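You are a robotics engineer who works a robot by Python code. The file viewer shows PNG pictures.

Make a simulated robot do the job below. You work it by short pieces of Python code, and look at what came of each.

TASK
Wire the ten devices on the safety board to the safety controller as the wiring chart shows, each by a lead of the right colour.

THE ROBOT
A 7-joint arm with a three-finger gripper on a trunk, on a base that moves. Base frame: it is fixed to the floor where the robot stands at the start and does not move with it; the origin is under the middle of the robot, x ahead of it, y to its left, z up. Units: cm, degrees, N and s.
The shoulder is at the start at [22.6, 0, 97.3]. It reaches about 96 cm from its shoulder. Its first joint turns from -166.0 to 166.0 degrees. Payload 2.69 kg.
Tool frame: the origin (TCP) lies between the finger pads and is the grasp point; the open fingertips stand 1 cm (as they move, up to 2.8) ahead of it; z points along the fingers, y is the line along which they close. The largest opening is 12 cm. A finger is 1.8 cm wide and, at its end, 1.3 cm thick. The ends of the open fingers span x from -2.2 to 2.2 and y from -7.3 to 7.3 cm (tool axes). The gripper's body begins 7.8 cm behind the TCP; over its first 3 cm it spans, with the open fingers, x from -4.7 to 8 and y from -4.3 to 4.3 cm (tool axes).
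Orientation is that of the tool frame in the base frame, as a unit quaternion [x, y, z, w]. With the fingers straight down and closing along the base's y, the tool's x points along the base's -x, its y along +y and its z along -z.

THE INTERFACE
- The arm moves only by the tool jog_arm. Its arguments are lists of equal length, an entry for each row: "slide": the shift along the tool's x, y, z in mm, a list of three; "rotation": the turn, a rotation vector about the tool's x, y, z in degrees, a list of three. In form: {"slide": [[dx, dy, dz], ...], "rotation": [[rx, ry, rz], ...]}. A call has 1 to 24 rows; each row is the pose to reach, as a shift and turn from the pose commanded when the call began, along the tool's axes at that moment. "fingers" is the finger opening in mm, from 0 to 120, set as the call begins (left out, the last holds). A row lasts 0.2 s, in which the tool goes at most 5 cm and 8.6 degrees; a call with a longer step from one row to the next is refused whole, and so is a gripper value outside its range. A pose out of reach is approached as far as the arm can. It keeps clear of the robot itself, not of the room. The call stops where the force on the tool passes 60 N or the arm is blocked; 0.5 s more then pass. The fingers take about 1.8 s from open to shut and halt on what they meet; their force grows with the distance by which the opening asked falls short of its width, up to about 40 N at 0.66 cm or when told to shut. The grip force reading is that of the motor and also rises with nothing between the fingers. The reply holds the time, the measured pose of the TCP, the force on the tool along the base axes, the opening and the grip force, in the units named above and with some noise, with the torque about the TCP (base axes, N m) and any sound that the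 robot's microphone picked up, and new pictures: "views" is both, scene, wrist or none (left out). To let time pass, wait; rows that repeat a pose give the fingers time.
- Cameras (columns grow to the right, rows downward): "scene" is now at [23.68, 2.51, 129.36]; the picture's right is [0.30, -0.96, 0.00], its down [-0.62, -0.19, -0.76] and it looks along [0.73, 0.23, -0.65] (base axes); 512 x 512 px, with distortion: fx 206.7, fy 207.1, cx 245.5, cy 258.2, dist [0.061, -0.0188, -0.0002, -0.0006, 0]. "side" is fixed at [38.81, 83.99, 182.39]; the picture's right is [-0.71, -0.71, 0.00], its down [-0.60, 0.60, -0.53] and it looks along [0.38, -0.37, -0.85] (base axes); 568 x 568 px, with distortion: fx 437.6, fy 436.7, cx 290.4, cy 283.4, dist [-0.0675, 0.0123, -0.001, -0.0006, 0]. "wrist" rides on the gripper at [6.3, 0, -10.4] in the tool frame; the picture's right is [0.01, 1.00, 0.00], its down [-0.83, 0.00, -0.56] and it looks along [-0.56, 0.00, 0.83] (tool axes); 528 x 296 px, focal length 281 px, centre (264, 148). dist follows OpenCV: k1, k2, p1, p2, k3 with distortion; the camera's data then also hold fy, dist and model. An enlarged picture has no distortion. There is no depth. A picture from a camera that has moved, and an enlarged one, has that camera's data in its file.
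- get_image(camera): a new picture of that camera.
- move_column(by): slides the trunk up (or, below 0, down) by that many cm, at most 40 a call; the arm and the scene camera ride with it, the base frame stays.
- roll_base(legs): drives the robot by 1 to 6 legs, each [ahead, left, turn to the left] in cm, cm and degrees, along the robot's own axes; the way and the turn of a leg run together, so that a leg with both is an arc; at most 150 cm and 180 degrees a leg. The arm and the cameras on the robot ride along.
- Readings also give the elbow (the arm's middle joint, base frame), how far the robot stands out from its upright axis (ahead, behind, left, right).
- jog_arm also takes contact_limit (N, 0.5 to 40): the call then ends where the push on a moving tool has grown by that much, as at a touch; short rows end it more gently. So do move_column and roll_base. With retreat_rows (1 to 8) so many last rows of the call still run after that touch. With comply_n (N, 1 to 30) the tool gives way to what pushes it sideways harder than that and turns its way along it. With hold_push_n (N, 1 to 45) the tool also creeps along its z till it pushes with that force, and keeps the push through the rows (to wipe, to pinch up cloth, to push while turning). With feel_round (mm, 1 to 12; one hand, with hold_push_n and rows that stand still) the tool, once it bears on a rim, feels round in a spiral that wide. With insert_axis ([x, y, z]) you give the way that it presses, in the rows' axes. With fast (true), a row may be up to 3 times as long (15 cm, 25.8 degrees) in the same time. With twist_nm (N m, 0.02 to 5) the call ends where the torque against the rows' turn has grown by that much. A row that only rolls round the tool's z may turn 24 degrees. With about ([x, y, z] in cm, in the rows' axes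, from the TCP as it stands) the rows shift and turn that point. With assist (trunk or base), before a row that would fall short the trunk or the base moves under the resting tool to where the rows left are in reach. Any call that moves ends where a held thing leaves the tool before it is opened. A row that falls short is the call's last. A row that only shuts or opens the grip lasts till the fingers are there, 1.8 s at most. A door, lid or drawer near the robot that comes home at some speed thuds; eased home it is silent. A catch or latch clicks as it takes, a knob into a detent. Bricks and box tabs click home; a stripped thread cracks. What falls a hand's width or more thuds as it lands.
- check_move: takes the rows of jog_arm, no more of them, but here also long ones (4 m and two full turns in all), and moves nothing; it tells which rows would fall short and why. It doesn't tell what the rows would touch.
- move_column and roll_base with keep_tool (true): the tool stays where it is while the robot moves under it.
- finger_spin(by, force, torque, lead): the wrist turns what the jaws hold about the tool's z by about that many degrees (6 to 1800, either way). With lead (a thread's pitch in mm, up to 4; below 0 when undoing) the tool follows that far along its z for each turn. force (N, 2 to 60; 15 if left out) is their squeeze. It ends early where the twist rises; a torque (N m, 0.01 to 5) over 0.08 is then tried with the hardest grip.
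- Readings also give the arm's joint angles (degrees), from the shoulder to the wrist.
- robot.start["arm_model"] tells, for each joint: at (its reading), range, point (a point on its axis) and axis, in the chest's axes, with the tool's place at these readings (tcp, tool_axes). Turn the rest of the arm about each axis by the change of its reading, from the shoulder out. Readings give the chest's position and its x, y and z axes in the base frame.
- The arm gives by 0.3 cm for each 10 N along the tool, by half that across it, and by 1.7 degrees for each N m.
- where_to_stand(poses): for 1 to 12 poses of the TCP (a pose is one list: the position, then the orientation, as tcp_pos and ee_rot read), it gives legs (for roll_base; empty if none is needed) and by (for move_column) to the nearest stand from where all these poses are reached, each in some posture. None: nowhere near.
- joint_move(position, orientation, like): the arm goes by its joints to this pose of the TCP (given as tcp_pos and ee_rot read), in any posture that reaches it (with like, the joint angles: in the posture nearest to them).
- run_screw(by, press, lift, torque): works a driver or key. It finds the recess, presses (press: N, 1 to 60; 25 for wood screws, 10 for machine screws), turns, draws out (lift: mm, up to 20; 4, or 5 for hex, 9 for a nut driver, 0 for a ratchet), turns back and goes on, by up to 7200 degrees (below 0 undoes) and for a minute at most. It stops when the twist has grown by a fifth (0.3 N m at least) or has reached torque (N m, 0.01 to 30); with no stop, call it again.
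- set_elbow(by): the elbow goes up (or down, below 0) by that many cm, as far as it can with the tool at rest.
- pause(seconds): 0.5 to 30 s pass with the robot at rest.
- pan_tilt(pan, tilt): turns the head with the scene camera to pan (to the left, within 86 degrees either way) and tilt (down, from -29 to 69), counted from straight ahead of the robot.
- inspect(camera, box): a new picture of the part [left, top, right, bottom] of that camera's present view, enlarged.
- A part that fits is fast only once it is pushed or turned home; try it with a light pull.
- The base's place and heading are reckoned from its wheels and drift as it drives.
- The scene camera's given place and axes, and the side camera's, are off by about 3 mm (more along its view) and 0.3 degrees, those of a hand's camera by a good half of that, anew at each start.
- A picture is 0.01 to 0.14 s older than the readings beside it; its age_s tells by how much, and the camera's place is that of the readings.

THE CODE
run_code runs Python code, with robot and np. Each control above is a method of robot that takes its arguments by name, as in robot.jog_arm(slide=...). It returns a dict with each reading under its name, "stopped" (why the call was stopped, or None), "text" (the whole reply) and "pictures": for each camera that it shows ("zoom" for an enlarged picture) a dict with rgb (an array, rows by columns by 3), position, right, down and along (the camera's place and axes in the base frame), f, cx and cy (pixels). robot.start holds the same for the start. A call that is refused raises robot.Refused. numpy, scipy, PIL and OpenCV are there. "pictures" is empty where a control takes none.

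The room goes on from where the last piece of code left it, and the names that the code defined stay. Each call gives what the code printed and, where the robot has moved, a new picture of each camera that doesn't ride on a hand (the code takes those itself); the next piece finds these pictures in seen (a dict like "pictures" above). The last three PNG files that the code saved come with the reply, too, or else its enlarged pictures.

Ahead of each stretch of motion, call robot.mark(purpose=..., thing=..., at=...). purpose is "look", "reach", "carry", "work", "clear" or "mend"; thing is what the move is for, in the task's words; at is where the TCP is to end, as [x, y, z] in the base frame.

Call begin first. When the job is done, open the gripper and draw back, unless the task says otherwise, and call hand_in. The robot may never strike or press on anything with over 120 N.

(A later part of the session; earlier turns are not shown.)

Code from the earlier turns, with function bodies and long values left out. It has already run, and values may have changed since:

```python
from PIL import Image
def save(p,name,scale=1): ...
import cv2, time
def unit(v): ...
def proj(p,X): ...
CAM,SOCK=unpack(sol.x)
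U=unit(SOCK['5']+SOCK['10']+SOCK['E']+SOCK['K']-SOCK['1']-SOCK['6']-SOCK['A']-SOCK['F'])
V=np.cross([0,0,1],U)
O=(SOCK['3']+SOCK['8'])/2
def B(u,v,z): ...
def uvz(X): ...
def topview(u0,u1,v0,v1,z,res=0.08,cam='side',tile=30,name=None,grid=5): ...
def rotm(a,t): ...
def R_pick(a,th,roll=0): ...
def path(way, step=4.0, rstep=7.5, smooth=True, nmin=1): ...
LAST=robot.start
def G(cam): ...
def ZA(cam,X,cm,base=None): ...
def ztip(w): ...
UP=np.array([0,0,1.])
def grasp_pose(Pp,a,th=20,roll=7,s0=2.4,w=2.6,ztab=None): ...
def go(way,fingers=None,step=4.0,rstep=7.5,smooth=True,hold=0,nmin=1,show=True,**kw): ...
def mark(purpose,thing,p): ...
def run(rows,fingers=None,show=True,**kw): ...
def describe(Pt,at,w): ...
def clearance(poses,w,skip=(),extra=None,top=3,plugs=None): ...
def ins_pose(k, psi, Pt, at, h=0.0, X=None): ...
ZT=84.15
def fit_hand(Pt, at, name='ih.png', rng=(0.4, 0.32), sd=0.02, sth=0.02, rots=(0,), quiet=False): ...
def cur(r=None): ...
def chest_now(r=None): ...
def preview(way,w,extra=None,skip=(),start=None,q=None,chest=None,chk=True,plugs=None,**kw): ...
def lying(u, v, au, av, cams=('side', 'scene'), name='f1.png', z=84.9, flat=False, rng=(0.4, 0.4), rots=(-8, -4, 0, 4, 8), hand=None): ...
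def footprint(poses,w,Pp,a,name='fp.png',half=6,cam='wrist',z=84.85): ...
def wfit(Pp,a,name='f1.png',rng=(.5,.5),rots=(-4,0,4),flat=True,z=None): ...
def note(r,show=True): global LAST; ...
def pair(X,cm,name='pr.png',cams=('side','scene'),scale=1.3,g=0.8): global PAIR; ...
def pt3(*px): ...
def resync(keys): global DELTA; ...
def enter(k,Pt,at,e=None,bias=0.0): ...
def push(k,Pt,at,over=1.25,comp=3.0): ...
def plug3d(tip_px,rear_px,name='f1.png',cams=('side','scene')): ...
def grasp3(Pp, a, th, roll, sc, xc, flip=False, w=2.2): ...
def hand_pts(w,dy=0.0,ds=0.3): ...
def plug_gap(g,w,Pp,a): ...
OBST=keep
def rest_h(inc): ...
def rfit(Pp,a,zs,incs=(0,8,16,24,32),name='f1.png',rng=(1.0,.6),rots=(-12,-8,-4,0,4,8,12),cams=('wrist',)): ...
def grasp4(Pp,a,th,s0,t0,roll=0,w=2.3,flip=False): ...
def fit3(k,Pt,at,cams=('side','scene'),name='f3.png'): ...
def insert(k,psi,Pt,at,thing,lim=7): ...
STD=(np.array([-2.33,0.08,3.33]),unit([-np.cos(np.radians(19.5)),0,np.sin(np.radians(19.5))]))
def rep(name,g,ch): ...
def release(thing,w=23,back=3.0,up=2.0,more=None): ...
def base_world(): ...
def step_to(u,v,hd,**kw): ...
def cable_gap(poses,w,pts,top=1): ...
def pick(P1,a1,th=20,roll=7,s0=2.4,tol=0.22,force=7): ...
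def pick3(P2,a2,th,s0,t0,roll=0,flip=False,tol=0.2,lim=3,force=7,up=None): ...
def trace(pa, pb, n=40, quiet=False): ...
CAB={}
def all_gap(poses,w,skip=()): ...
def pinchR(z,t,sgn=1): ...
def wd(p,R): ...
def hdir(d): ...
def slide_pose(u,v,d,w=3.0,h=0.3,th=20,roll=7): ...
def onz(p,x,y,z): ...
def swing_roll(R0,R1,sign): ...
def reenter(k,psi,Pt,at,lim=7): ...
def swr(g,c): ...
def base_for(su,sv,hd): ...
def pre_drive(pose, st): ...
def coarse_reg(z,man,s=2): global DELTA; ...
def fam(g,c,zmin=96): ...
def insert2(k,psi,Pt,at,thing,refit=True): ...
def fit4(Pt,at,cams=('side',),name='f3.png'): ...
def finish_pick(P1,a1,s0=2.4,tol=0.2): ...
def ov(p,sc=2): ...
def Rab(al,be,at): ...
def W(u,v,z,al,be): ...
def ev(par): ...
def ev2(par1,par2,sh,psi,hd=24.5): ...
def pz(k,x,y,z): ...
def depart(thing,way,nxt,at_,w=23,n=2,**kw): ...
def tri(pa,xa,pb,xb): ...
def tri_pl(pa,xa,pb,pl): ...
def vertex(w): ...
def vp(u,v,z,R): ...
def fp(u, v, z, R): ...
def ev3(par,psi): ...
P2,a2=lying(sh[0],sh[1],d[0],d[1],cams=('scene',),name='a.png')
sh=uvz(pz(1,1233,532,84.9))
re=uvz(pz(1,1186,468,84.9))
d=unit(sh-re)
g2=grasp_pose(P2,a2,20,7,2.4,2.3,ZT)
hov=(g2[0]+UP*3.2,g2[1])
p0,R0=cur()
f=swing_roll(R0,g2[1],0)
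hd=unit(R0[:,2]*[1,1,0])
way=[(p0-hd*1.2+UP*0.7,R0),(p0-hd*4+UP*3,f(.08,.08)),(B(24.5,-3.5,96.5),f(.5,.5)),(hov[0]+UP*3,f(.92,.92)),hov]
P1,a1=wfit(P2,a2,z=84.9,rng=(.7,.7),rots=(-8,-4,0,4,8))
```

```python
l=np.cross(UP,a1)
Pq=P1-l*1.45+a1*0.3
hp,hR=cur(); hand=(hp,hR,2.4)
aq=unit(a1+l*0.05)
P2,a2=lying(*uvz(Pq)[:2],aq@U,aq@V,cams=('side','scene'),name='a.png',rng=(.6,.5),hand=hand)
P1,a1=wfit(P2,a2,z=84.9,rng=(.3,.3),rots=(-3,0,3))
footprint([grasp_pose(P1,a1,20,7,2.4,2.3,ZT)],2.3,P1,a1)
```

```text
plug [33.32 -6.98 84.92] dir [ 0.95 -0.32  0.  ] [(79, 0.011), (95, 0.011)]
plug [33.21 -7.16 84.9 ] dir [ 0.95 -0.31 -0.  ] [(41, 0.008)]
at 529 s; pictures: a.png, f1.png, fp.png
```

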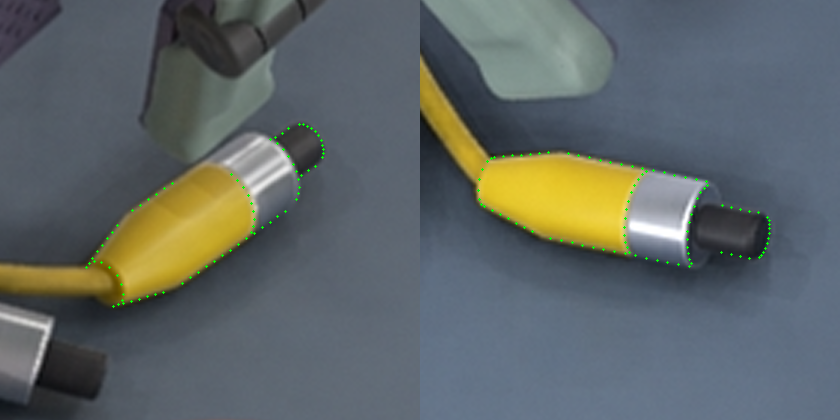

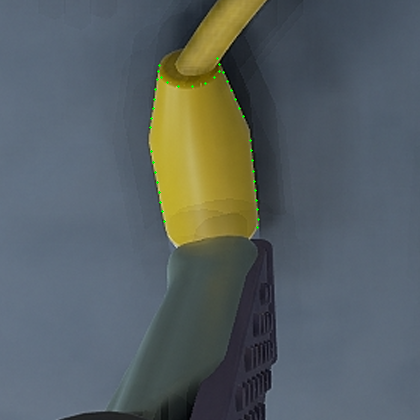

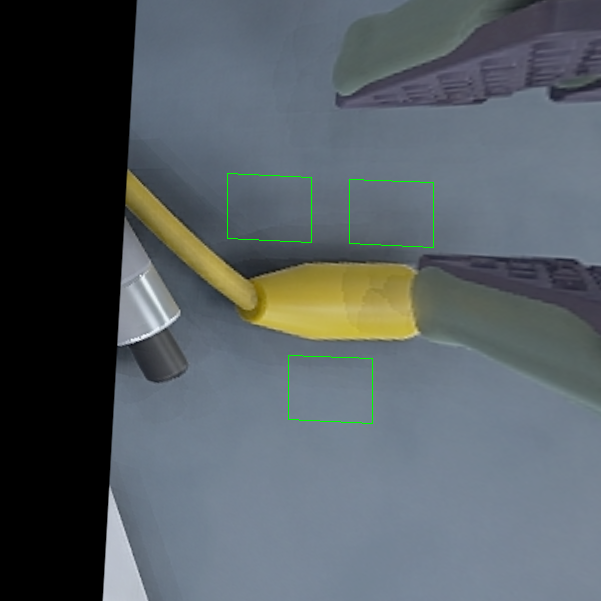

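```python
for th,s0 in ((20,2.4),(20,2.55),(23,2.5),(25,2.5)):
    g=grasp_pose(P1,a1,th,7,s0,1.5,ZT); Pt_,at_=g[1].T@(P1-g[0]),g[1].T@a1
    print(th,s0,Pt_.round(2),[(p,clearance([ins_pose('H',p,Pt_,at_)],1.5,skip=('devH',),top=1)[0][1],clearance([ins_pose('H',p,Pt_,at_)],2.3,skip=('devH',),top=1)[0][1]) for p in (5,10,15,20,25,30,40,50)])
    describe(Pt_,at_,1.5)
print([(p,swr(ins_pose('H',p,*STD),chest_now()),clearance([ins_pose('H',p,*STD)],2.3,skip=('devH','fH'),top=2),cable_gap([ins_pose('H',p,*STD)],2.3,CAB['K8'])[0]) for p in (15,30,40,50,60,70)])
```

```text
20 2.4 [-2.29  0.    3.37] [(5, -0.24, 0.16), (10, 0.12, 0.17), (15, 0.17, 0.16), (20, 0.08, 0.07), (25, 0.08, 0.05), (30, -0.03, -0.05), (40, -0.03, -0.16), (50, -0.14, -0.21)]
in hand: shoulder [-2.29  0.    3.37] theta 20.1 yaw -0.0 s0 2.40 t0 0.10
20 2.55 [-2.43  0.    3.42] [(5, -0.24, 0.16), (10, 0.12, 0.32), (15, 0.27, 0.29), (20, 0.23, 0.21), (25, 0.16, 0.17), (30, 0.12, 0.1), (40, 0.01, -0.01), (50, 0.01, -0.12)]
in hand: shoulder [-2.43  0.    3.42] theta 20.1 yaw -0.0 s0 2.55 t0 0.10
23 2.5 [-2.3   0.    3.62] [(5, -0.2, 0.17), (10, 0.12, 0.33), (15, 0.27, 0.26), (20, 0.21, 0.24), (25, 0.15, 0.12), (30, 0.1, 0.08), (40, 0.02, -0.02), (50, -0.07, -0.12)]
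in hand: shoulder [-2.3   0.    3.62] theta 23.1 yaw -0.0 s0 2.50 t0 -0.01
25 2.5 [-2.23  0.    3.77] [(5, -0.18, 0.16), (10, 0.12, 0.34), (15, 0.31, 0.3), (20, 0.21, 0.21), (25, 0.18, 0.17), (30, 0.07, 0.04), (40, 0.02, -0.09), (50, -0.07, -0.17)]
in hand: shoulder [-2.23  0.    3.77] theta 25.1 yaw -0.0 s0 2.50 t0 -0.08
[(15, '60..90', [('fJ', 2.26), ('devJ', 2.46)], np.float64(8.4)), (30, '60..90', [('fJ', 1.62), ('devJ', 1.96)], np.float64(7.8)), (40, '60..100', [('fJ', 1.39), ('devJ', 1.81)], np.float64(7.6)), (50, '70..100', [('fJ', 1.28), ('devJ', 1.75)], np.float64(7.4)), (60, '80..100', [('fJ', 0.78), ('devJ', 1.75)], np.float64(5.7)), (70, '80..100', [('fJ', 0.78), ('devJ', 1.81)], np.float64(3.5))]
at 529 s; pictures: none, as the robot has not moved
```

```python
mark('reach','free plug of the yellow lead from port 10',grasp_pose(P1,a1,20,7,2.5,2.3,ZT)[0])
Pt,at=pick(P1,a1,20,s0=2.52,tol=0.13)
```

```text
touch: True at [-0.12 -0.06  0.02] F [0.5, 0.1, 0.5]
plug [33.17 -7.05 84.96] dir [ 0.95 -0.32 -0.  ] [(90, 0.007)]
in hand: shoulder [-2.44  0.17  3.47] theta 20.2 yaw 0.1 s0 2.56 t0 0.12
t 534.0 stop  | tcp [29.74 -6.33 87.31] Fuv [0.46 0.2  1.1 ] grip 1.52 26.3  
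   q [ 39. 112. -96. 100. -76. 101.  -0.] elb [ 53. -22. 114.] []
in hand: shoulder [-2.24  0.21  3.46] theta 21.6 yaw 3.2 s0 2.39 t0 0.06
   n 90 med 0.011
at 534 s; pictures: scene, side, ih.png
```

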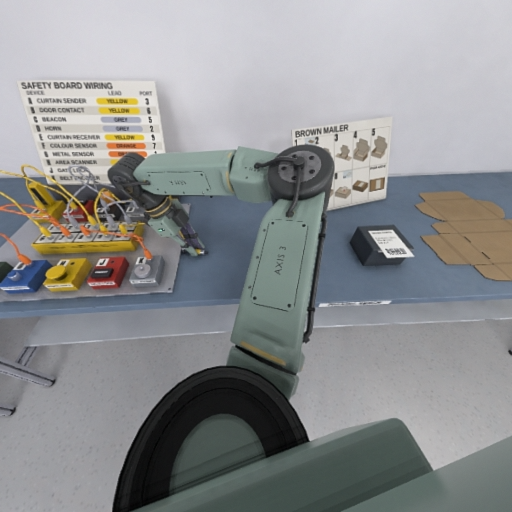

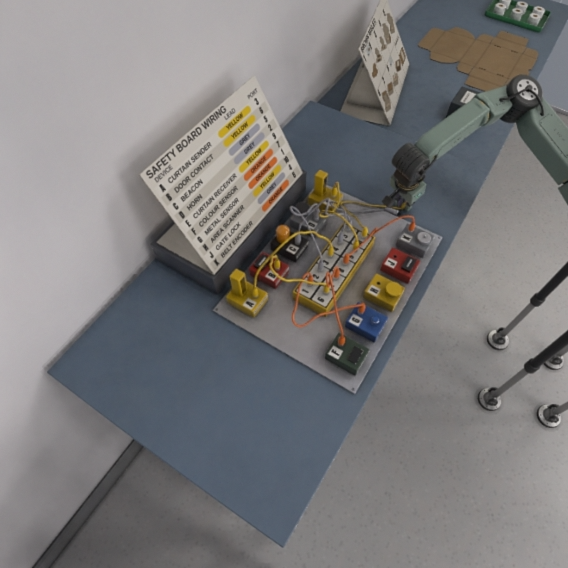

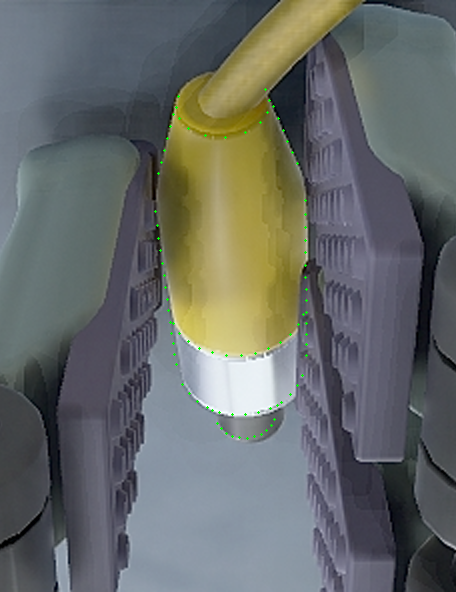

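```python
Pt1,at1=fit_hand(Pt,at,sd=.03,rots=(-2,0,2,4))
Pt3,at3=fit4(Pt1,at1,cams=('scene',))
for P_,a_ in ((Pt1,at1),(Pt3,at3)):
    print([(p,clearance([ins_pose('H',p,P_,a_)],1.5,skip=('devH',),top=1)[0][1],clearance([ins_pose('H',p,P_,a_)],2.3,skip=('devH',),top=1)[0][1]) for p in (5,10,15,20,25,30,40)])
```

```text
in hand: shoulder [-2.26  0.26  3.43] theta 20.9 yaw 4.1 s0 2.41 t0 0.07
   n 90 med 0.009
plug [33.17 -6.86 84.88] dir [ 0.97 -0.23  0.  ] [(90, 0.019), (62, 0.03)]
in hand: shoulder [-2.35  0.32  3.56] theta 20.7 yaw 5.1 s0 2.54 t0 -0.03
[(5, -0.48, -0.1), (10, -0.14, 0.26), (15, 0.2, 0.28), (20, 0.22, 0.22), (25, 0.18, 0.19), (30, 0.13, 0.12), (40, 0.04, 0.02)]
[(5, -0.49, -0.15), (10, -0.2, 0.2), (15, 0.15, 0.35), (20, 0.34, 0.33), (25, 0.29, 0.29), (30, 0.24, 0.26), (40, 0.13, 0.11)]
at 534 s; pictures: ih.png, f3.png
```

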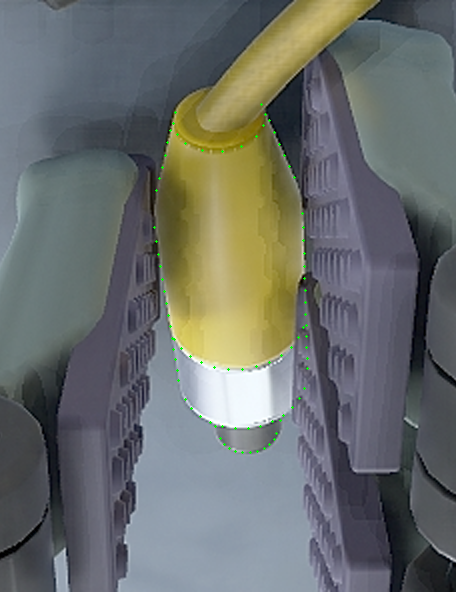

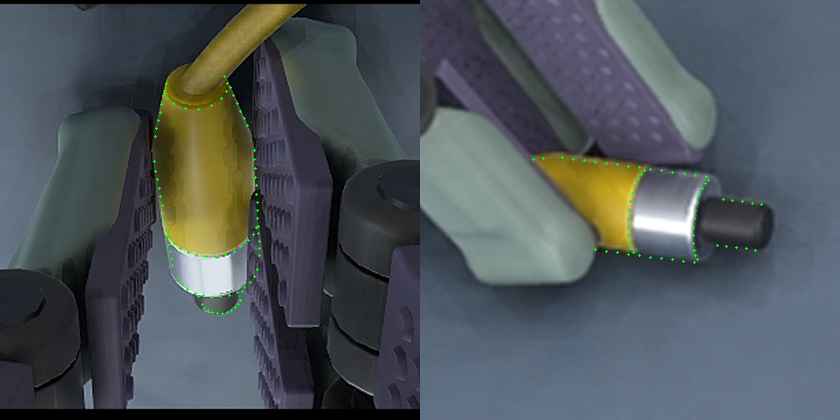

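```python
hp,hR=cur(); P1=hp+hR@Pt1; P1[2]=84.9; a1=unit((hR@at1)*[1,1,0])
g=grasp_pose(P1,a1,17,7,2.45,2.1,ZT)
mark('mend','free plug of the yellow lead from port 10',g[0])
note(robot.jog_arm(slide=[[0,0,0]],rotation=[[0,0,0]],fingers=21.0),False)
P1,a1=wfit(P1,a1,z=84.9,rng=(.4,.4),rots=(-6,-3,0,3))
g=grasp_pose(P1,a1,17,7,2.45,2.1,ZT)
run(path([cur(),(g[0]+UP*0.2,g[1])],step=0.2,rstep=2),show=False)
Pt,at=pick(P1,a1,17,s0=2.43,tol=0.1)
```

```text
plug [33.1  -6.92 84.9 ] dir [ 0.97 -0.24  0.  ] [(89, 0.01)]
touch: True at [ 0.09 -0.21 -0.02] F [0.5, -0.3, 0.2]
plug [33.06 -7.02 84.87] dir [ 0.97 -0.24 -0.  ] [(91, 0.006)]
in hand: shoulder [-2.27  0.11  3.2 ] theta 17.1 yaw 0.0 s0 2.32 t0 0.18
t 538.9 stop  | tcp [29.93 -6.4  87.2 ] Fuv [ 0.17 -0.56 -0.9 ] grip 1.52 29.8  
   q [ 42. 112. -94. 104. -78.  97.  -4.] elb [ 56. -22. 114.] []
in hand: shoulder [-2.26  0.13  3.18] theta 16.7 yaw 1.7 s0 2.32 t0 0.13
   n 92 med 0.008
at 539 s; pictures: scene, side, f1.png, ih.png
```

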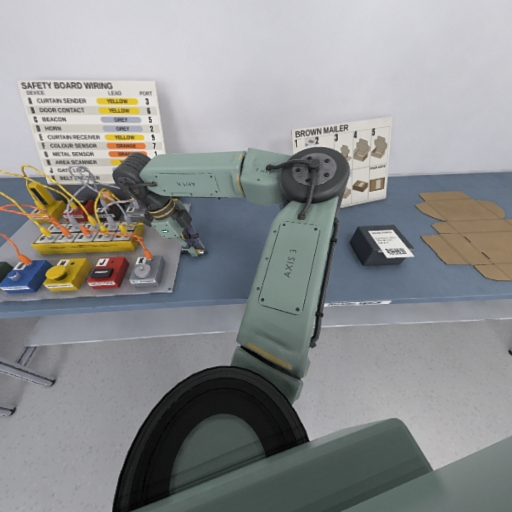

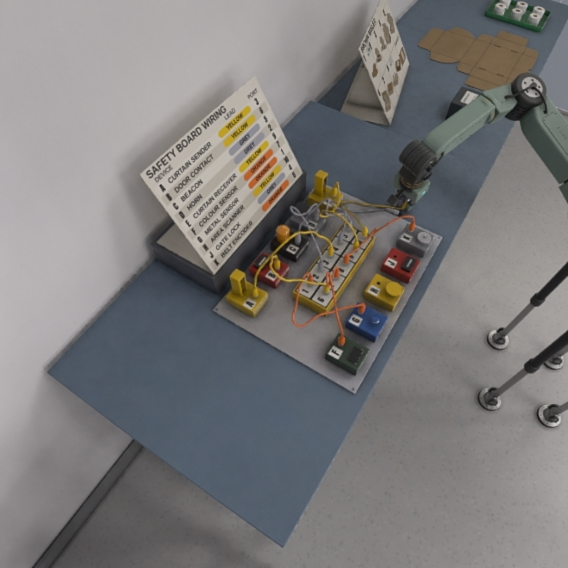

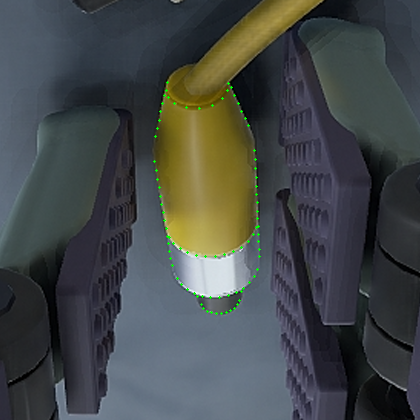

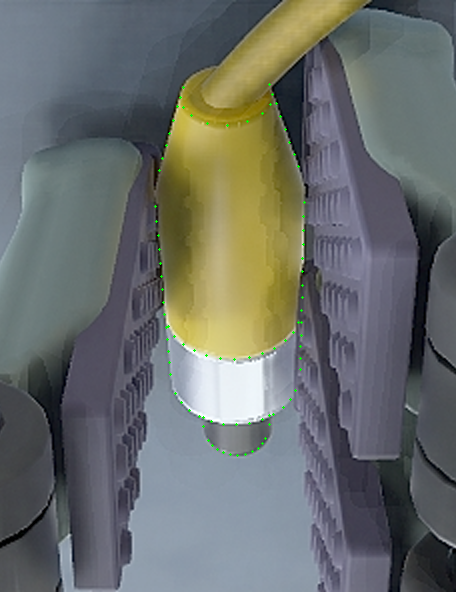

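```python
print([(p,clearance([ins_pose('H',p,Pt,at)],1.5,skip=('devH',),top=1)[0][1],clearance([ins_pose('H',p,Pt,at)],2.2,skip=('devH',),top=1)[0][1]) for p in (5,10,12,15,20,25,30,40,50,60,70)])
g=ins_pose('H',13,Pt,at); H_=hand_pts(1.5); X=g[0]+H_@g[1].T; Y=np.c_[(X-O)@U,(X-O)@V,X[:,2]]; o=OBST['fH']
q=np.c_[np.hypot(Y[:,0]-o[1][0],Y[:,1]-o[1][1])-o[2],Y[:,2]-o[3]]; d=np.linalg.norm(np.maximum(q,0),axis=1)+np.minimum(q.max(1),0)
for i in np.argsort(d)[:8]: print(H_[i].round(2),Y[i].round(2),d[i].round(2))
pair(B(-1,-15,89),4)
ims=[]
for p,s,o_ in PAIR:
    im=cv2.resize(p['rgb'],None,fx=1.5,fy=1.5,interpolation=cv2.INTER_CUBIC); th=np.linspace(0,2*np.pi,40)
    for t_ in proj(p,np.array([B(o[1][0]+o[2]*np.cos(t),o[1][1]+o[2]*np.sin(t),o[3]) for t in th])): cv2.circle(im,tuple(np.round(t_*1.5+.25).astype(int)),1,(255,0,0),-1)
    ims.append(im[:768,:768])
Image.fromarray(np.hstack(ims)).save('pr.png')
```

```text
[(5, -0.37, -0.02), (10, -0.02, 0.1), (12, 0.03, 0.06), (15, 0.02, 0.02), (20, 0.02, 0.01), (25, -0.05, -0.05), (30, -0.05, -0.06), (40, -0.13, -0.14), (50, -0.18, -0.22), (60, -0.2, -0.31), (70, -0.07, -0.36)]
[-0.92 -1.09  0.79] [ -1.12 -14.28  90.22] 0.03
[-0.92 -1.42  0.79] [ -1.45 -14.35  90.23] 0.03
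[-0.92 -1.76  0.79] [ -1.78 -14.43  90.24] 0.04
[-0.92 -2.1   0.79] [ -2.11 -14.5   90.25] 0.08
[-0.92 -0.75  0.48] [ -0.73 -14.5   90.3 ] 0.1
[-0.92 -1.09  0.48] [ -1.06 -14.57  90.31] 0.11
[-0.92 -0.75  0.79] [ -0.79 -14.21  90.21] 0.12
[-0.92 -1.42  0.48] [ -1.39 -14.64  90.32] 0.12
at 539 s; pictures: pr.png
```

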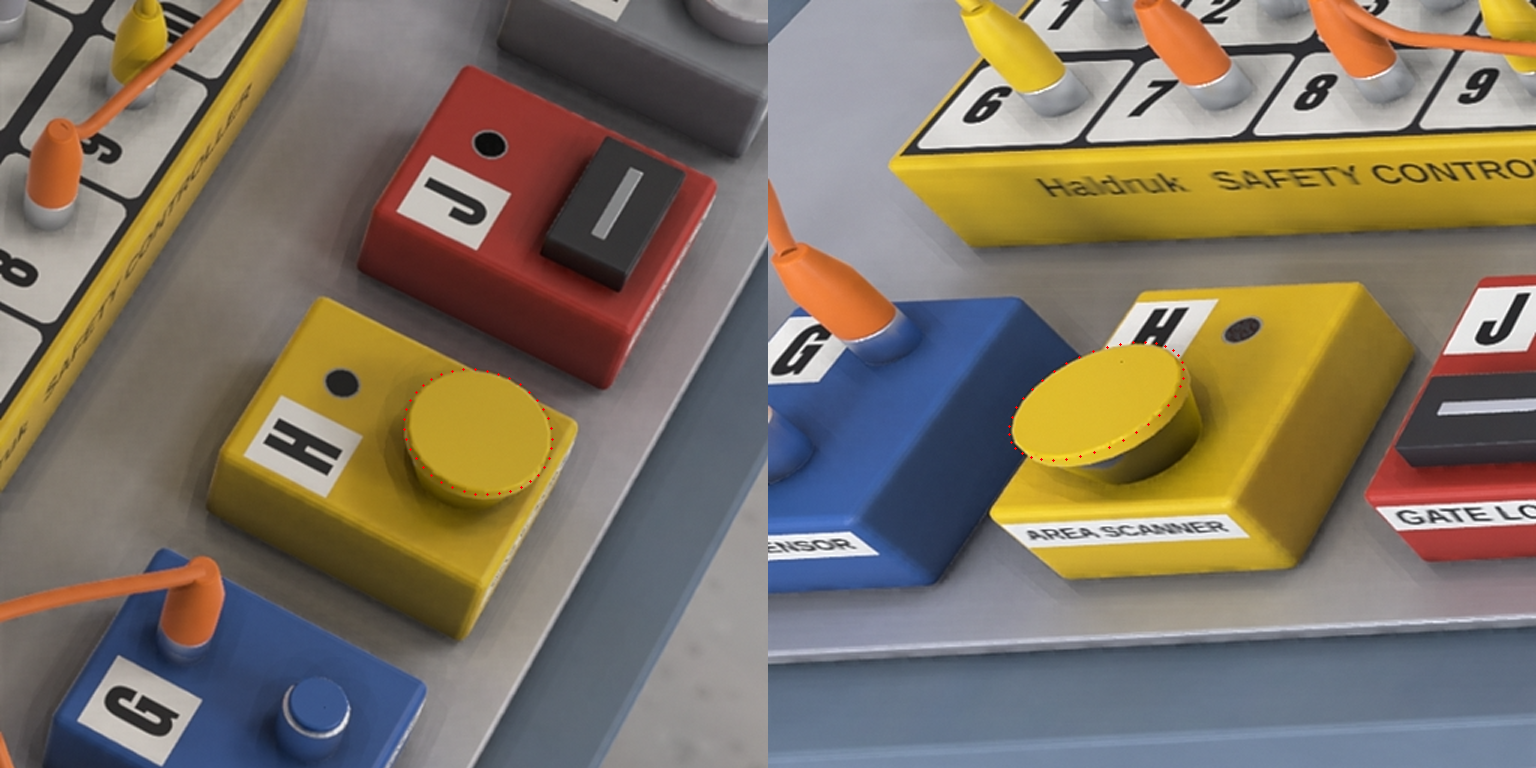

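```python
psi=12; ip,iR=ins_pose('H',psi,Pt,at); p0,R0=cur()
way=[(p0+UP*3,R0),W(29,-8,98,337,30),W(17,-9.5,103,315,58),W(5,-12,100.5,292,84),W(0.2,-12.3,95,283,90),(ip+UP*3.3,iR)]
preview(way,1.5,skip=('table',),chk=False); _=preview(way+[(ip,iR)],1.5,skip=('table','devH'),chk=False)
print(all_gap(path([cur()]+way)[2:],1.5,skip=('G3',)))
```

```text
hand [('fH', 2.12), ('devH', 3.43), ('board', 4.13)] arm [('plugK', 16.1), ('table', 17.0)] 
 q end [   4.  118. -105.  124. -138.  100.  124.] elbow [ 34. -21. 117.] lowest [ 63. -28. 115.] q1max 60.0 q4max 132.0 q6 59.0 100.0 maxstep 16.0 miss 0.00
 hand [('fH', 0.03), ('devJ', 2.27), ('fJ', 2.29)] arm [('table', 14.5), ('fK', 14.8)] 
 q end [   3.  115. -109.  124. -141.  101.  127.] elbow [ 33. -21. 115.] lowest [ 33. -21. 115.] q1max 60.0 q4max 132.0 q6 60.0 101.0 maxstep 16.0 miss 0.00
[(7.6, 'K8', [-7.9, 2.3, 8.1]), (8.0, 'G1', [-1.7, -9.7, 5.7])]
at 539 s; pictures: none, as the robot has not moved
```

```python
mark('carry','yellow lead from port 10 to device H',ip+UP*3.3)
go(way,hold=1)
Pt1,at1=fit_hand(Pt,at,sd=.03,name=None)
resync(['H'])
save(G('wrist'),'w.png',2)
pair(B(10,-4,93),17)
Pt3,at3=fit3('H',Pt1,at1)
```

```text
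t 543.1 stop  | tcp [  0.24 -14.66  94.52] Fuv [1.26 0.52 0.4 ] grip 1.52 30.2  
   q [   6.  111. -100.  124. -143.  105.  118.] elb [ 35. -20. 113.] []
   err [-0.12 -0.05 -0.06] 0.59
in hand: shoulder [-2.26  0.12  3.17] theta 16.2 yaw 1.5 s0 2.32 t0 0.12
   n 92 med 0.01
   H [-0.23 -0.23] 0.47
   shift [-0.23 -0.23 -0.  ]
   side socket H off [0.   0.01] score 0.72
   scene socket H off [0.47 0.09] score 0.00
plug [ -0.18 -12.19  91.59] dir [ 0.  0. -1.] [(92, 0.014), (42, 0.008)]
in hand: shoulder [-2.12  0.11  2.99] theta 17.2 yaw 1.5 s0 2.13 t0 0.29
at 543 s; pictures: scene, side, w.png, pr.png, f3.png
```

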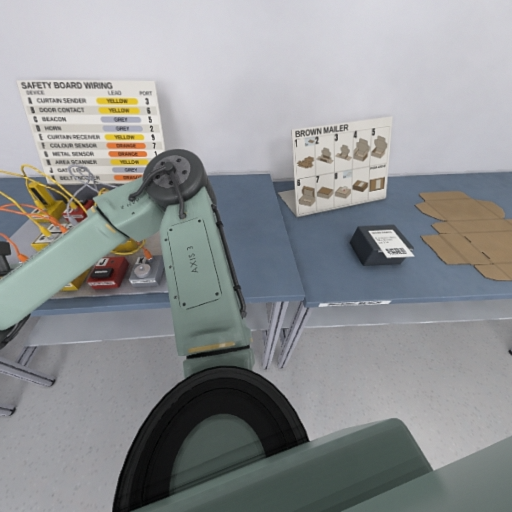

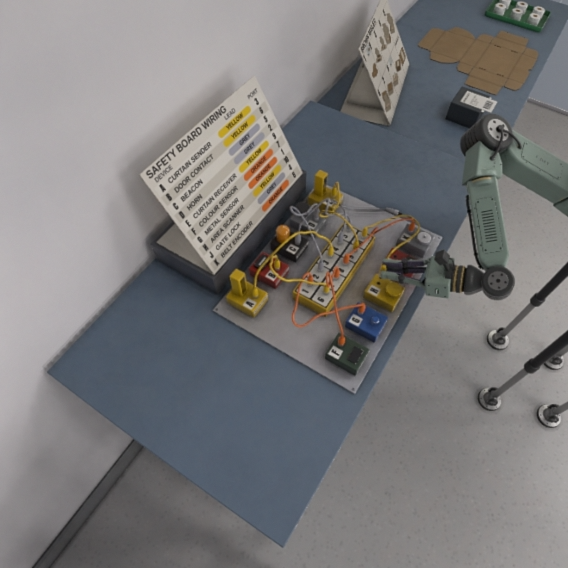

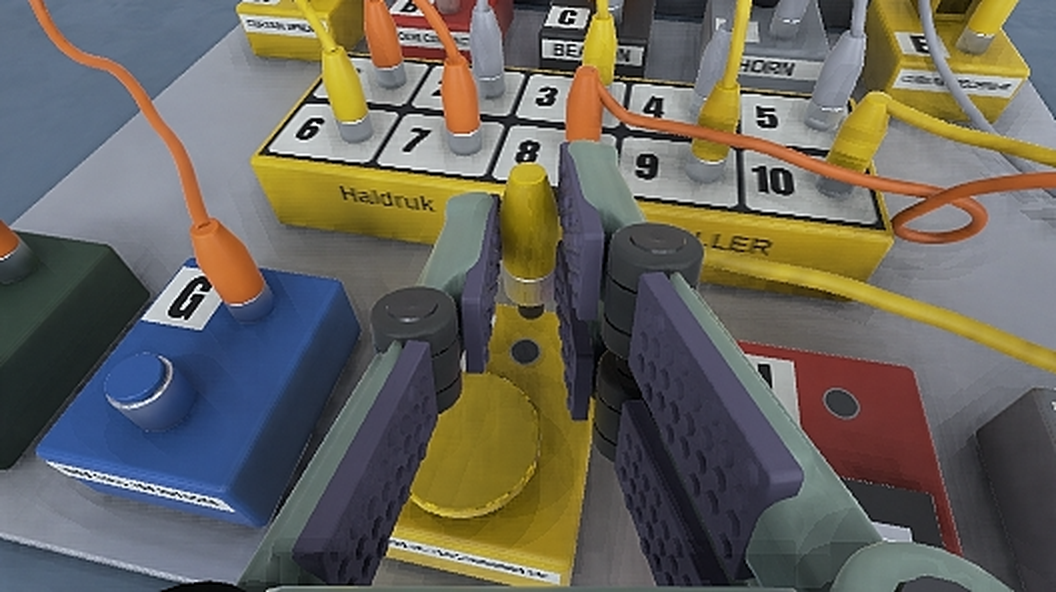

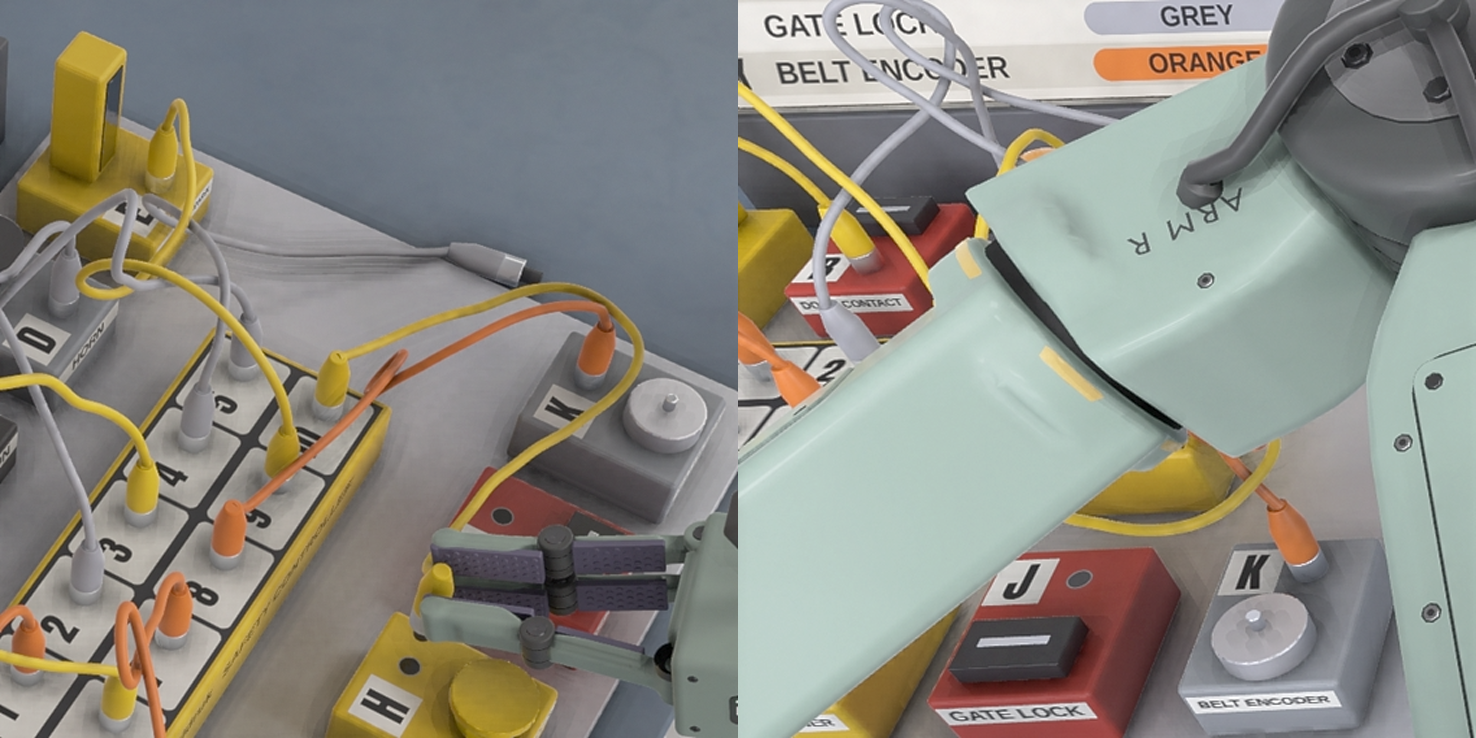

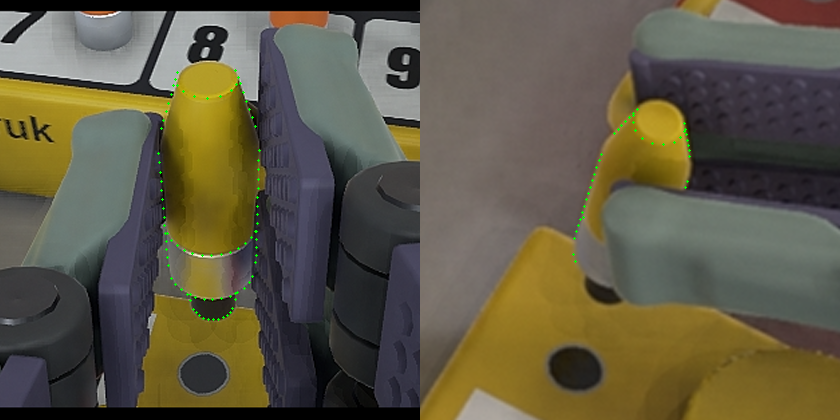

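```python
Pt,at=0.7*Pt3+0.3*Pt1,unit(at3+at1)
at_t=unit(rotm([0,1,0],np.radians(1.5))@at); print(at,at_t)
def insert3(k,psi,Pt,at,thing):
    ip,iR=ins_pose(k,psi,Pt,at); p0,R0=cur(); h0=(p0-ip)[2]; mark('work',thing,ip)
    rows=path([(p0,R0),(ip+UP*max(1.9,h0-0.8),iR),(ip+UP*1.5,iR)],step=0.6,rstep=2); run(rows+[rows[-1]],show=False)
    hp,hR=cur(); e=(hp+hR@(Pt+at*1.04)-SOCK[k])@np.c_[U,V,UP]; print('   tip - socket',e)
    ip=ip+(U*e[0]+V*e[1])*0.3
    rows=[(ip+UP*1.35,iR)]+[(ip+UP*h,iR) for h in np.arange(1.2,-0.25,-0.13)]
    r=run(rows,contact_limit=7); hp,hR=cur(); d=(hp+hR@Pt-SOCK[k])@np.c_[U,V,UP]; print('   shoulder - socket',d)
    if d[2]<0.78: return push(k,Pt,at)
    return False
print(clearance([ins_pose('H',psi,Pt,at)],1.5,skip=('devH',),top=1),clearance([ins_pose('H',psi,Pt,at_t)],1.5,skip=('devH',),top=1))
ok=insert3('H',psi,Pt,at_t,'yellow lead from port 10 into device H'); print(ok)
save(ZA('wrist',SOCK['H']+UP*1.5,4),'w.png',2)
```

```text
[-0.96  0.03  0.29] [-0.95  0.03  0.31]
[('fH', -0.04)] [('fH', 0.02)]
   tip - socket [0.09 0.09 0.53]
t 547.1 stop stopped in row 11: the force on the tool changed by as much as was ask | tcp [  0.02 -14.29  91.77] Fuv [ 3.4  -0.41 -0.6 ] grip 1.52 30.1  
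   q [   5.  108. -103.  123. -144.  105.  119.] elb [ 34. -19. 111.] []
   shoulder - socket [-0.18  0.07  0.52]
t 549.6 stop  | tcp [  0.05 -14.08  91.13] Fuv [ 4.44 -0.77  2.5 ] grip 1.52 29.7 HEARD snap 
   q [   5.  108. -103.  123. -144.  105.  119.] elb [ 34. -19. 110.] []
   shoulder - socket [-0.17  0.06 -0.01] lean [-0.24 -0.69]
True
at 550 s; pictures: scene, side, w.png
```

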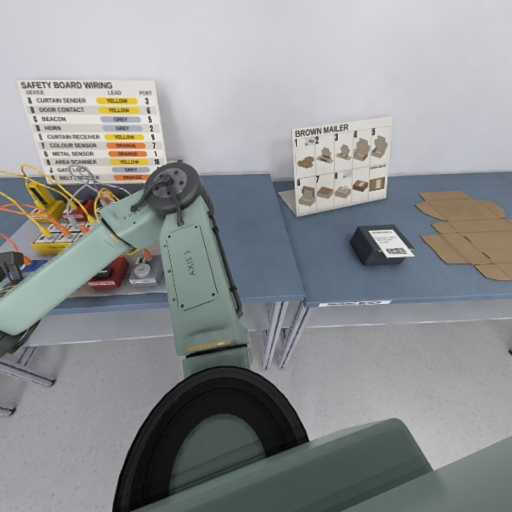

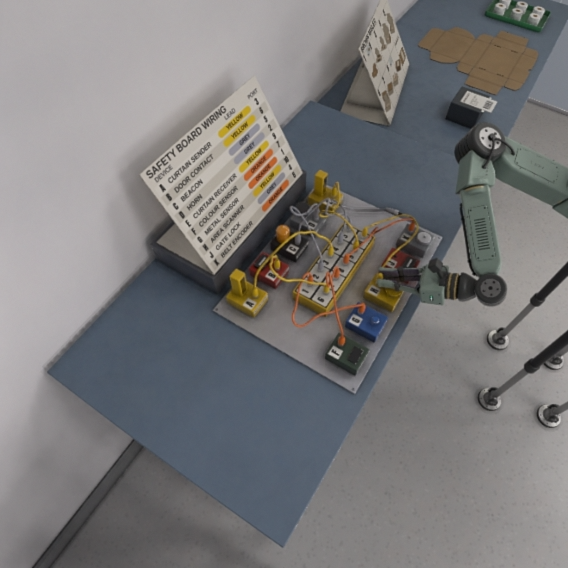

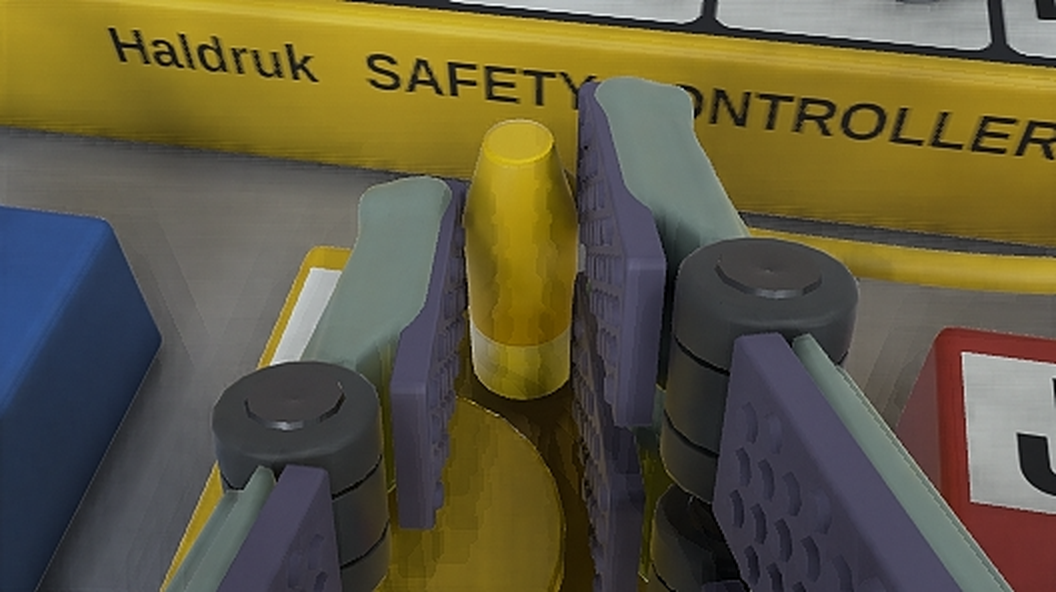

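```python
Pg,ag=lying(28.6,-4.8,.45,-.89,cams=('side',),name='b.png',rng=(.8,.6),rots=(-12,-8,-4,0,4,8,12))
topview(20,36,-12,4,84.85,res=0.02,name='top.png',grid=1,tile=16)
g2=grasp_pose(Pg,ag,20,7,2.4,2.3,ZT); hov=(g2[0]+UP*3.2,g2[1])
p0,R0=cur(); f=swing_roll(R0,g2[1],0); hd=unit(R0[:,2]*[1,1,0])
way=[(p0-hd*0.8+UP*0.9,R0),(p0-hd*2.6+UP*3.2,f(.05,0)),(B(6,-17,100),f(.35,.25)),(B(18,-12,102),f(.7,.65)),(hov[0]+UP*4.5-V*1,f(.95,.95)),hov]
preview(way,2.3,skip=('plugH',),chk=False); print(clearance([g2],2.3),all_gap(path([cur()]+way)[2:]+[g2],2.3,skip=('G3',)))
print(clearance(path([cur()]+way,step=.3)[:20],2.3))
```

```text
plug [27.86 -5.58 84.9 ] dir [ 0.37 -0.93 -0.07] [(49, 0.035)]
swing 90 roll -19
 hand [('fH', 1.04), ('board', 2.59), ('devH', 2.86)] arm [('chart', 14.4), ('fE', 15.6)] 
 q end [ 30. 104. -89.  75. -71. 115.  38.] elbow [ 49. -18. 109.] lowest [ 49. -18. 109.] q1max 34.0 q4max 124.0 q6 107.0 115.0 maxstep 9.0 miss 0.00
[('board', -0.38), ('table', 0.01), ('plugE', 4.53)] [(2.7, 'K8', [1.1, -3.5, 5.5]), (8.8, 'C5', [7.9, -11.7, -11.4])]
[('plugH', 0.17), ('devH', 0.18), ('fH', 0.2)]
at 550 s; pictures: b.png, top.png
```

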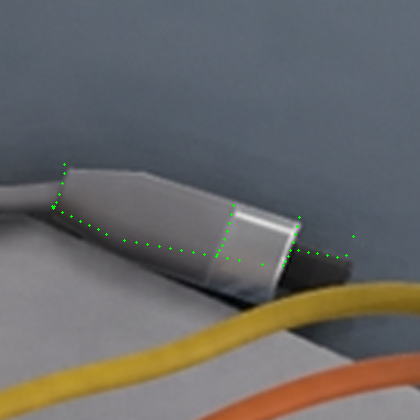

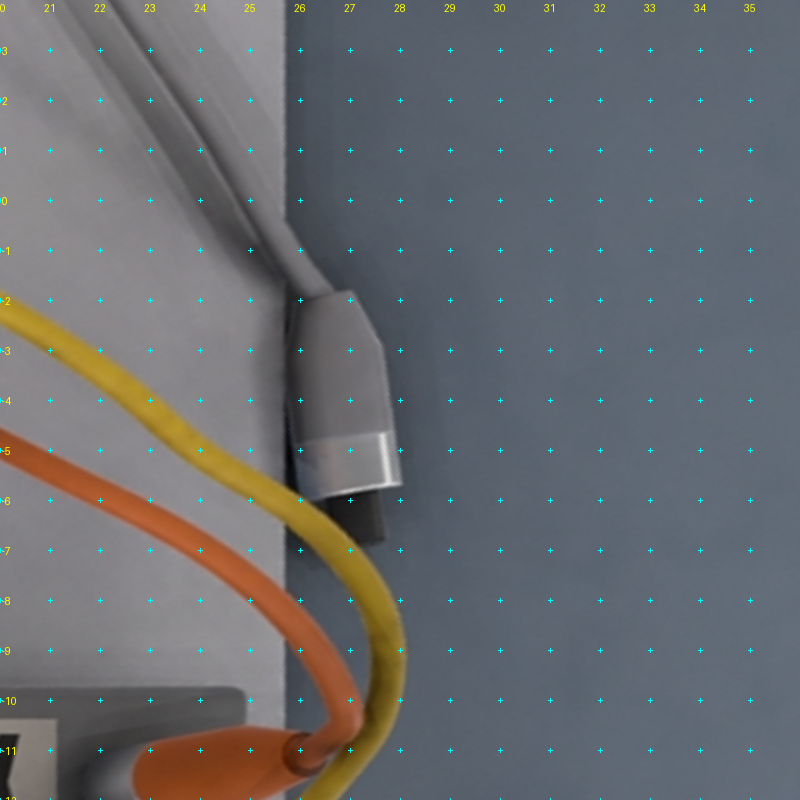

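```python
Pg,ag=lying(27.0,-5.8,.12,-.99,cams=('side',),name='b.png',rng=(.4,.4),rots=(-6,-3,0,3,6))
w_=2.4; Rn=R_pick(ag,13,0)
def pad(X,R): return (X-R@np.array([0.9,-w_/2,ztip(w_)]),R)   # lowest point of the single finger's pad
yv=np.cross(UP,unit(ag*[1,1,0])); X0=Pg-ag*2.9-yv*1.2; X0[2]=84.9
gn=pad(X0,Rn); hov=(gn[0]+UP*2.8,Rn); print(uvz(X0),clearance([gn],w_),swr(gn,chest_now()))
f=swing_roll(R0,Rn,0)
way=[(p0-hd*0.8+UP*0.9,R0),(p0-hd*2.6+UP*3.2,f(.05,0)),(B(6,-17,100),f(.35,.25)),(B(19,-11,102),f(.68,.65)),(hov[0]+UP*5+U*0.6-V*0.8,f(.92,.95)),hov]
preview(way,2.3,skip=('plugH',),chk=False); print(all_gap(path([cur()]+way)[2:]+[gn],2.3,skip=('G3',)))
depart('yellow lead in device H',way,'free plug of the grey lead from port 4',gn[0],w=24)
P1,a1=wfit(Pg,ag,z=84.9,rng=(.6,.6),rots=(-6,-3,0,3,6))
pair(B(13,-6,91),14)
```

```text
plug [26.97 -5.89 84.9 ] dir [ 0.16 -0.99 -0.03] [(85, 0.013)]
[25.33 -3.22 84.9 ] [('board', 0.1), ('table', 0.42), ('devK', 5.5)] 50..100
swing 84 roll 1
 hand [('fH', 1.05), ('devH', 2.88), ('board', 2.9)] arm [('table', 11.8), ('plugK', 16.0)] 
 q end [ 36.  93. -73.  83. -78. 115.  54.] elbow [ 54. -19. 103.] lowest [ 54. -19. 103.] q1max 40.0 q4max 124.0 q6 104.0 115.0 maxstep 9.0 miss 0.00
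[(3.4, 'K8', [-0.9, -2.9, 6.3]), (11.3, 'C5', [7.2, -14.9, -7.7])]
t 554.3 stop  | tcp [26.64 -3.31 90.7 ] Fuv [-0.19  0.05 -0.3 ] grip 2.41 0.0  
   q [ 38. 105. -87.  83. -66. 103.  50.] elb [ 54. -20. 110.] []
plug [27.01 -5.75 84.9 ] dir [ 0.14 -0.99 -0.  ] [(94, 0.005)]
at 554 s; pictures: scene, side, b.png, f1.png, pr.png
```

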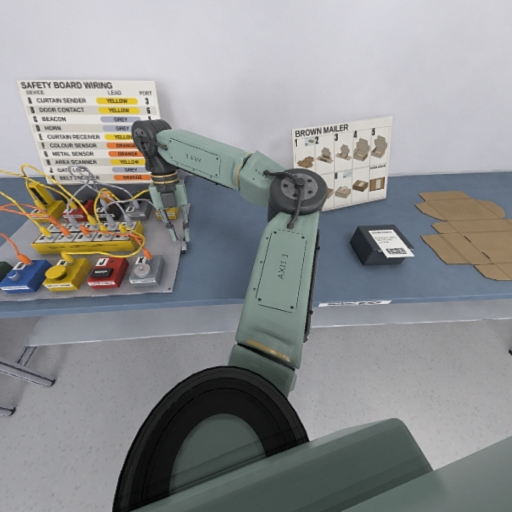

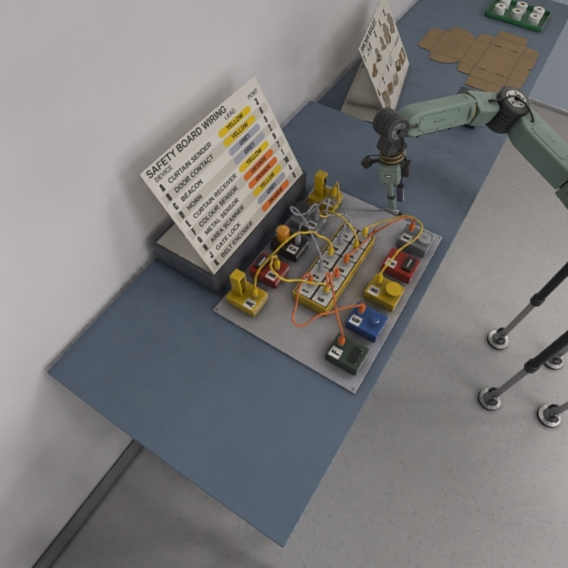

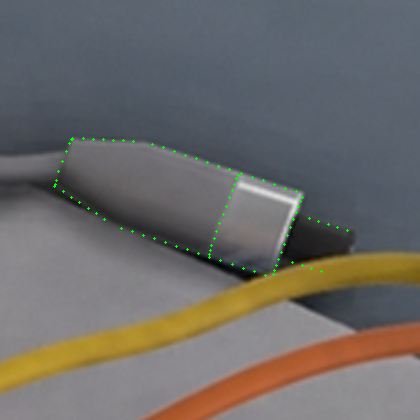

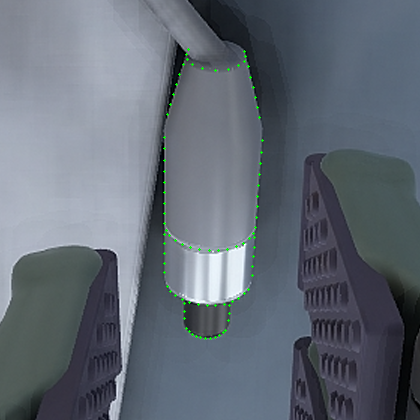

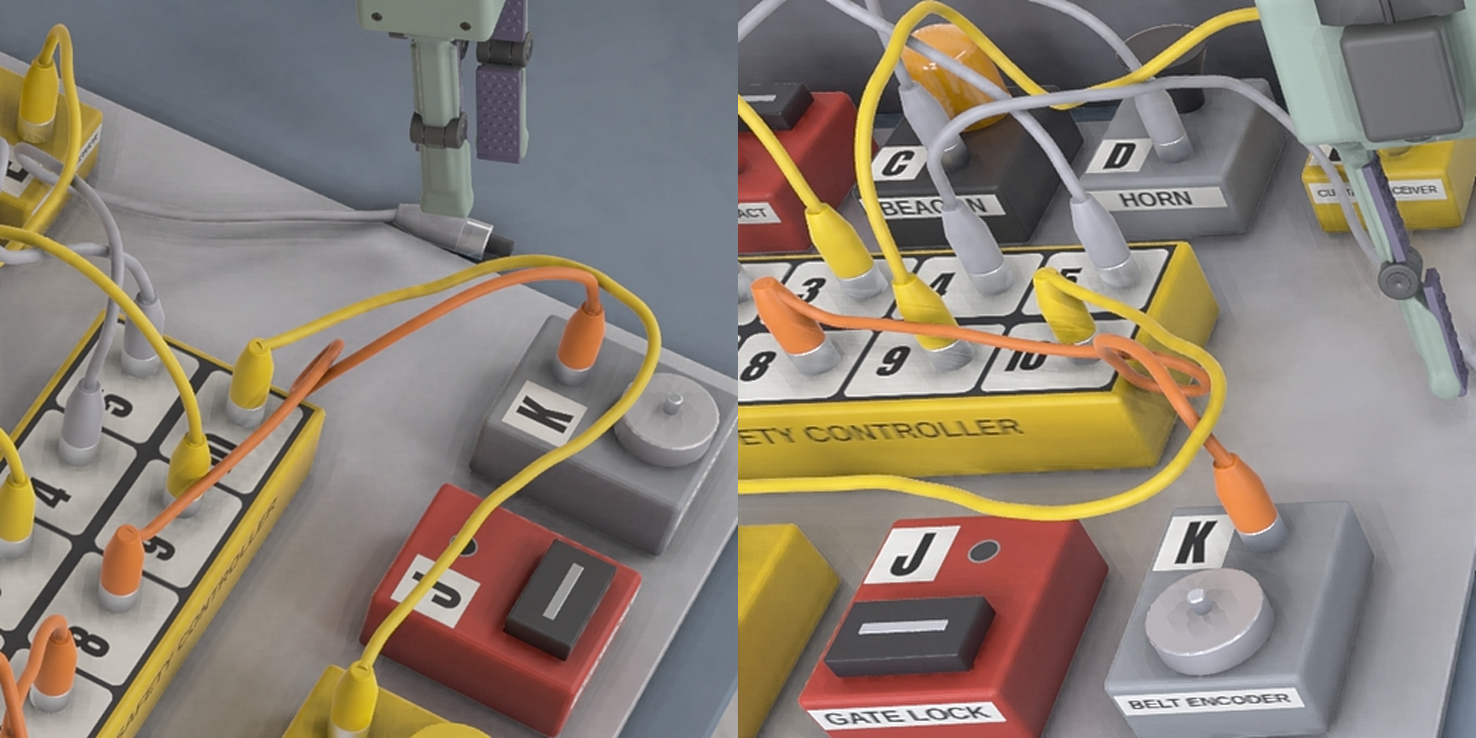

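```python
pa=[(262,345),(330,318),(420,292),(500,265),(560,260),(615,282),(650,325),(648,375),(610,420),(550,462),(490,503),(450,555),(400,612),(365,665)]
w_=LAST['grip_width']; yv=np.cross(UP,a1); X0=P1-a1*2.9-yv*1.2; X0[2]=84.92; Rn=R_pick(a1,13,0)
rows=path([cur(),pad(X0+UP*1.4,Rn),pad(X0+UP*0.3,Rn)],step=0.5)+[pad(X0+UP*0.15,Rn),pad(X0,Rn)]
rows+=path([pad(X0,Rn),pad(X0+U*1.9,Rn),pad(X0+U*3.5-UP*0.35,R_pick(a1,16,3))],step=0.3,rstep=1.5)
print(len(rows),clearance(rows,w_))
mark('reach','free plug of the grey lead from port 4',rows[-1][0])
run(rows,contact_limit=4)
save(ZA('wrist',P1+U*3-a1*2,4.5),'w.png',2)
```

```text
20 [('board', 0.12), ('table', 0.15), ('devK', 5.59)]
t 557.0 stop stopped in row 11: the force on the tool changed by as much as was ask | tcp [26.86 -3.14 87.7 ] Fuv [ 0.49 -0.53  0.1 ] grip 2.41 0.0  
   q [ 39. 103. -89.  85. -68. 100.  51.] elb [ 55. -20. 109.] []
at 557 s; pictures: scene, side, w.png
```

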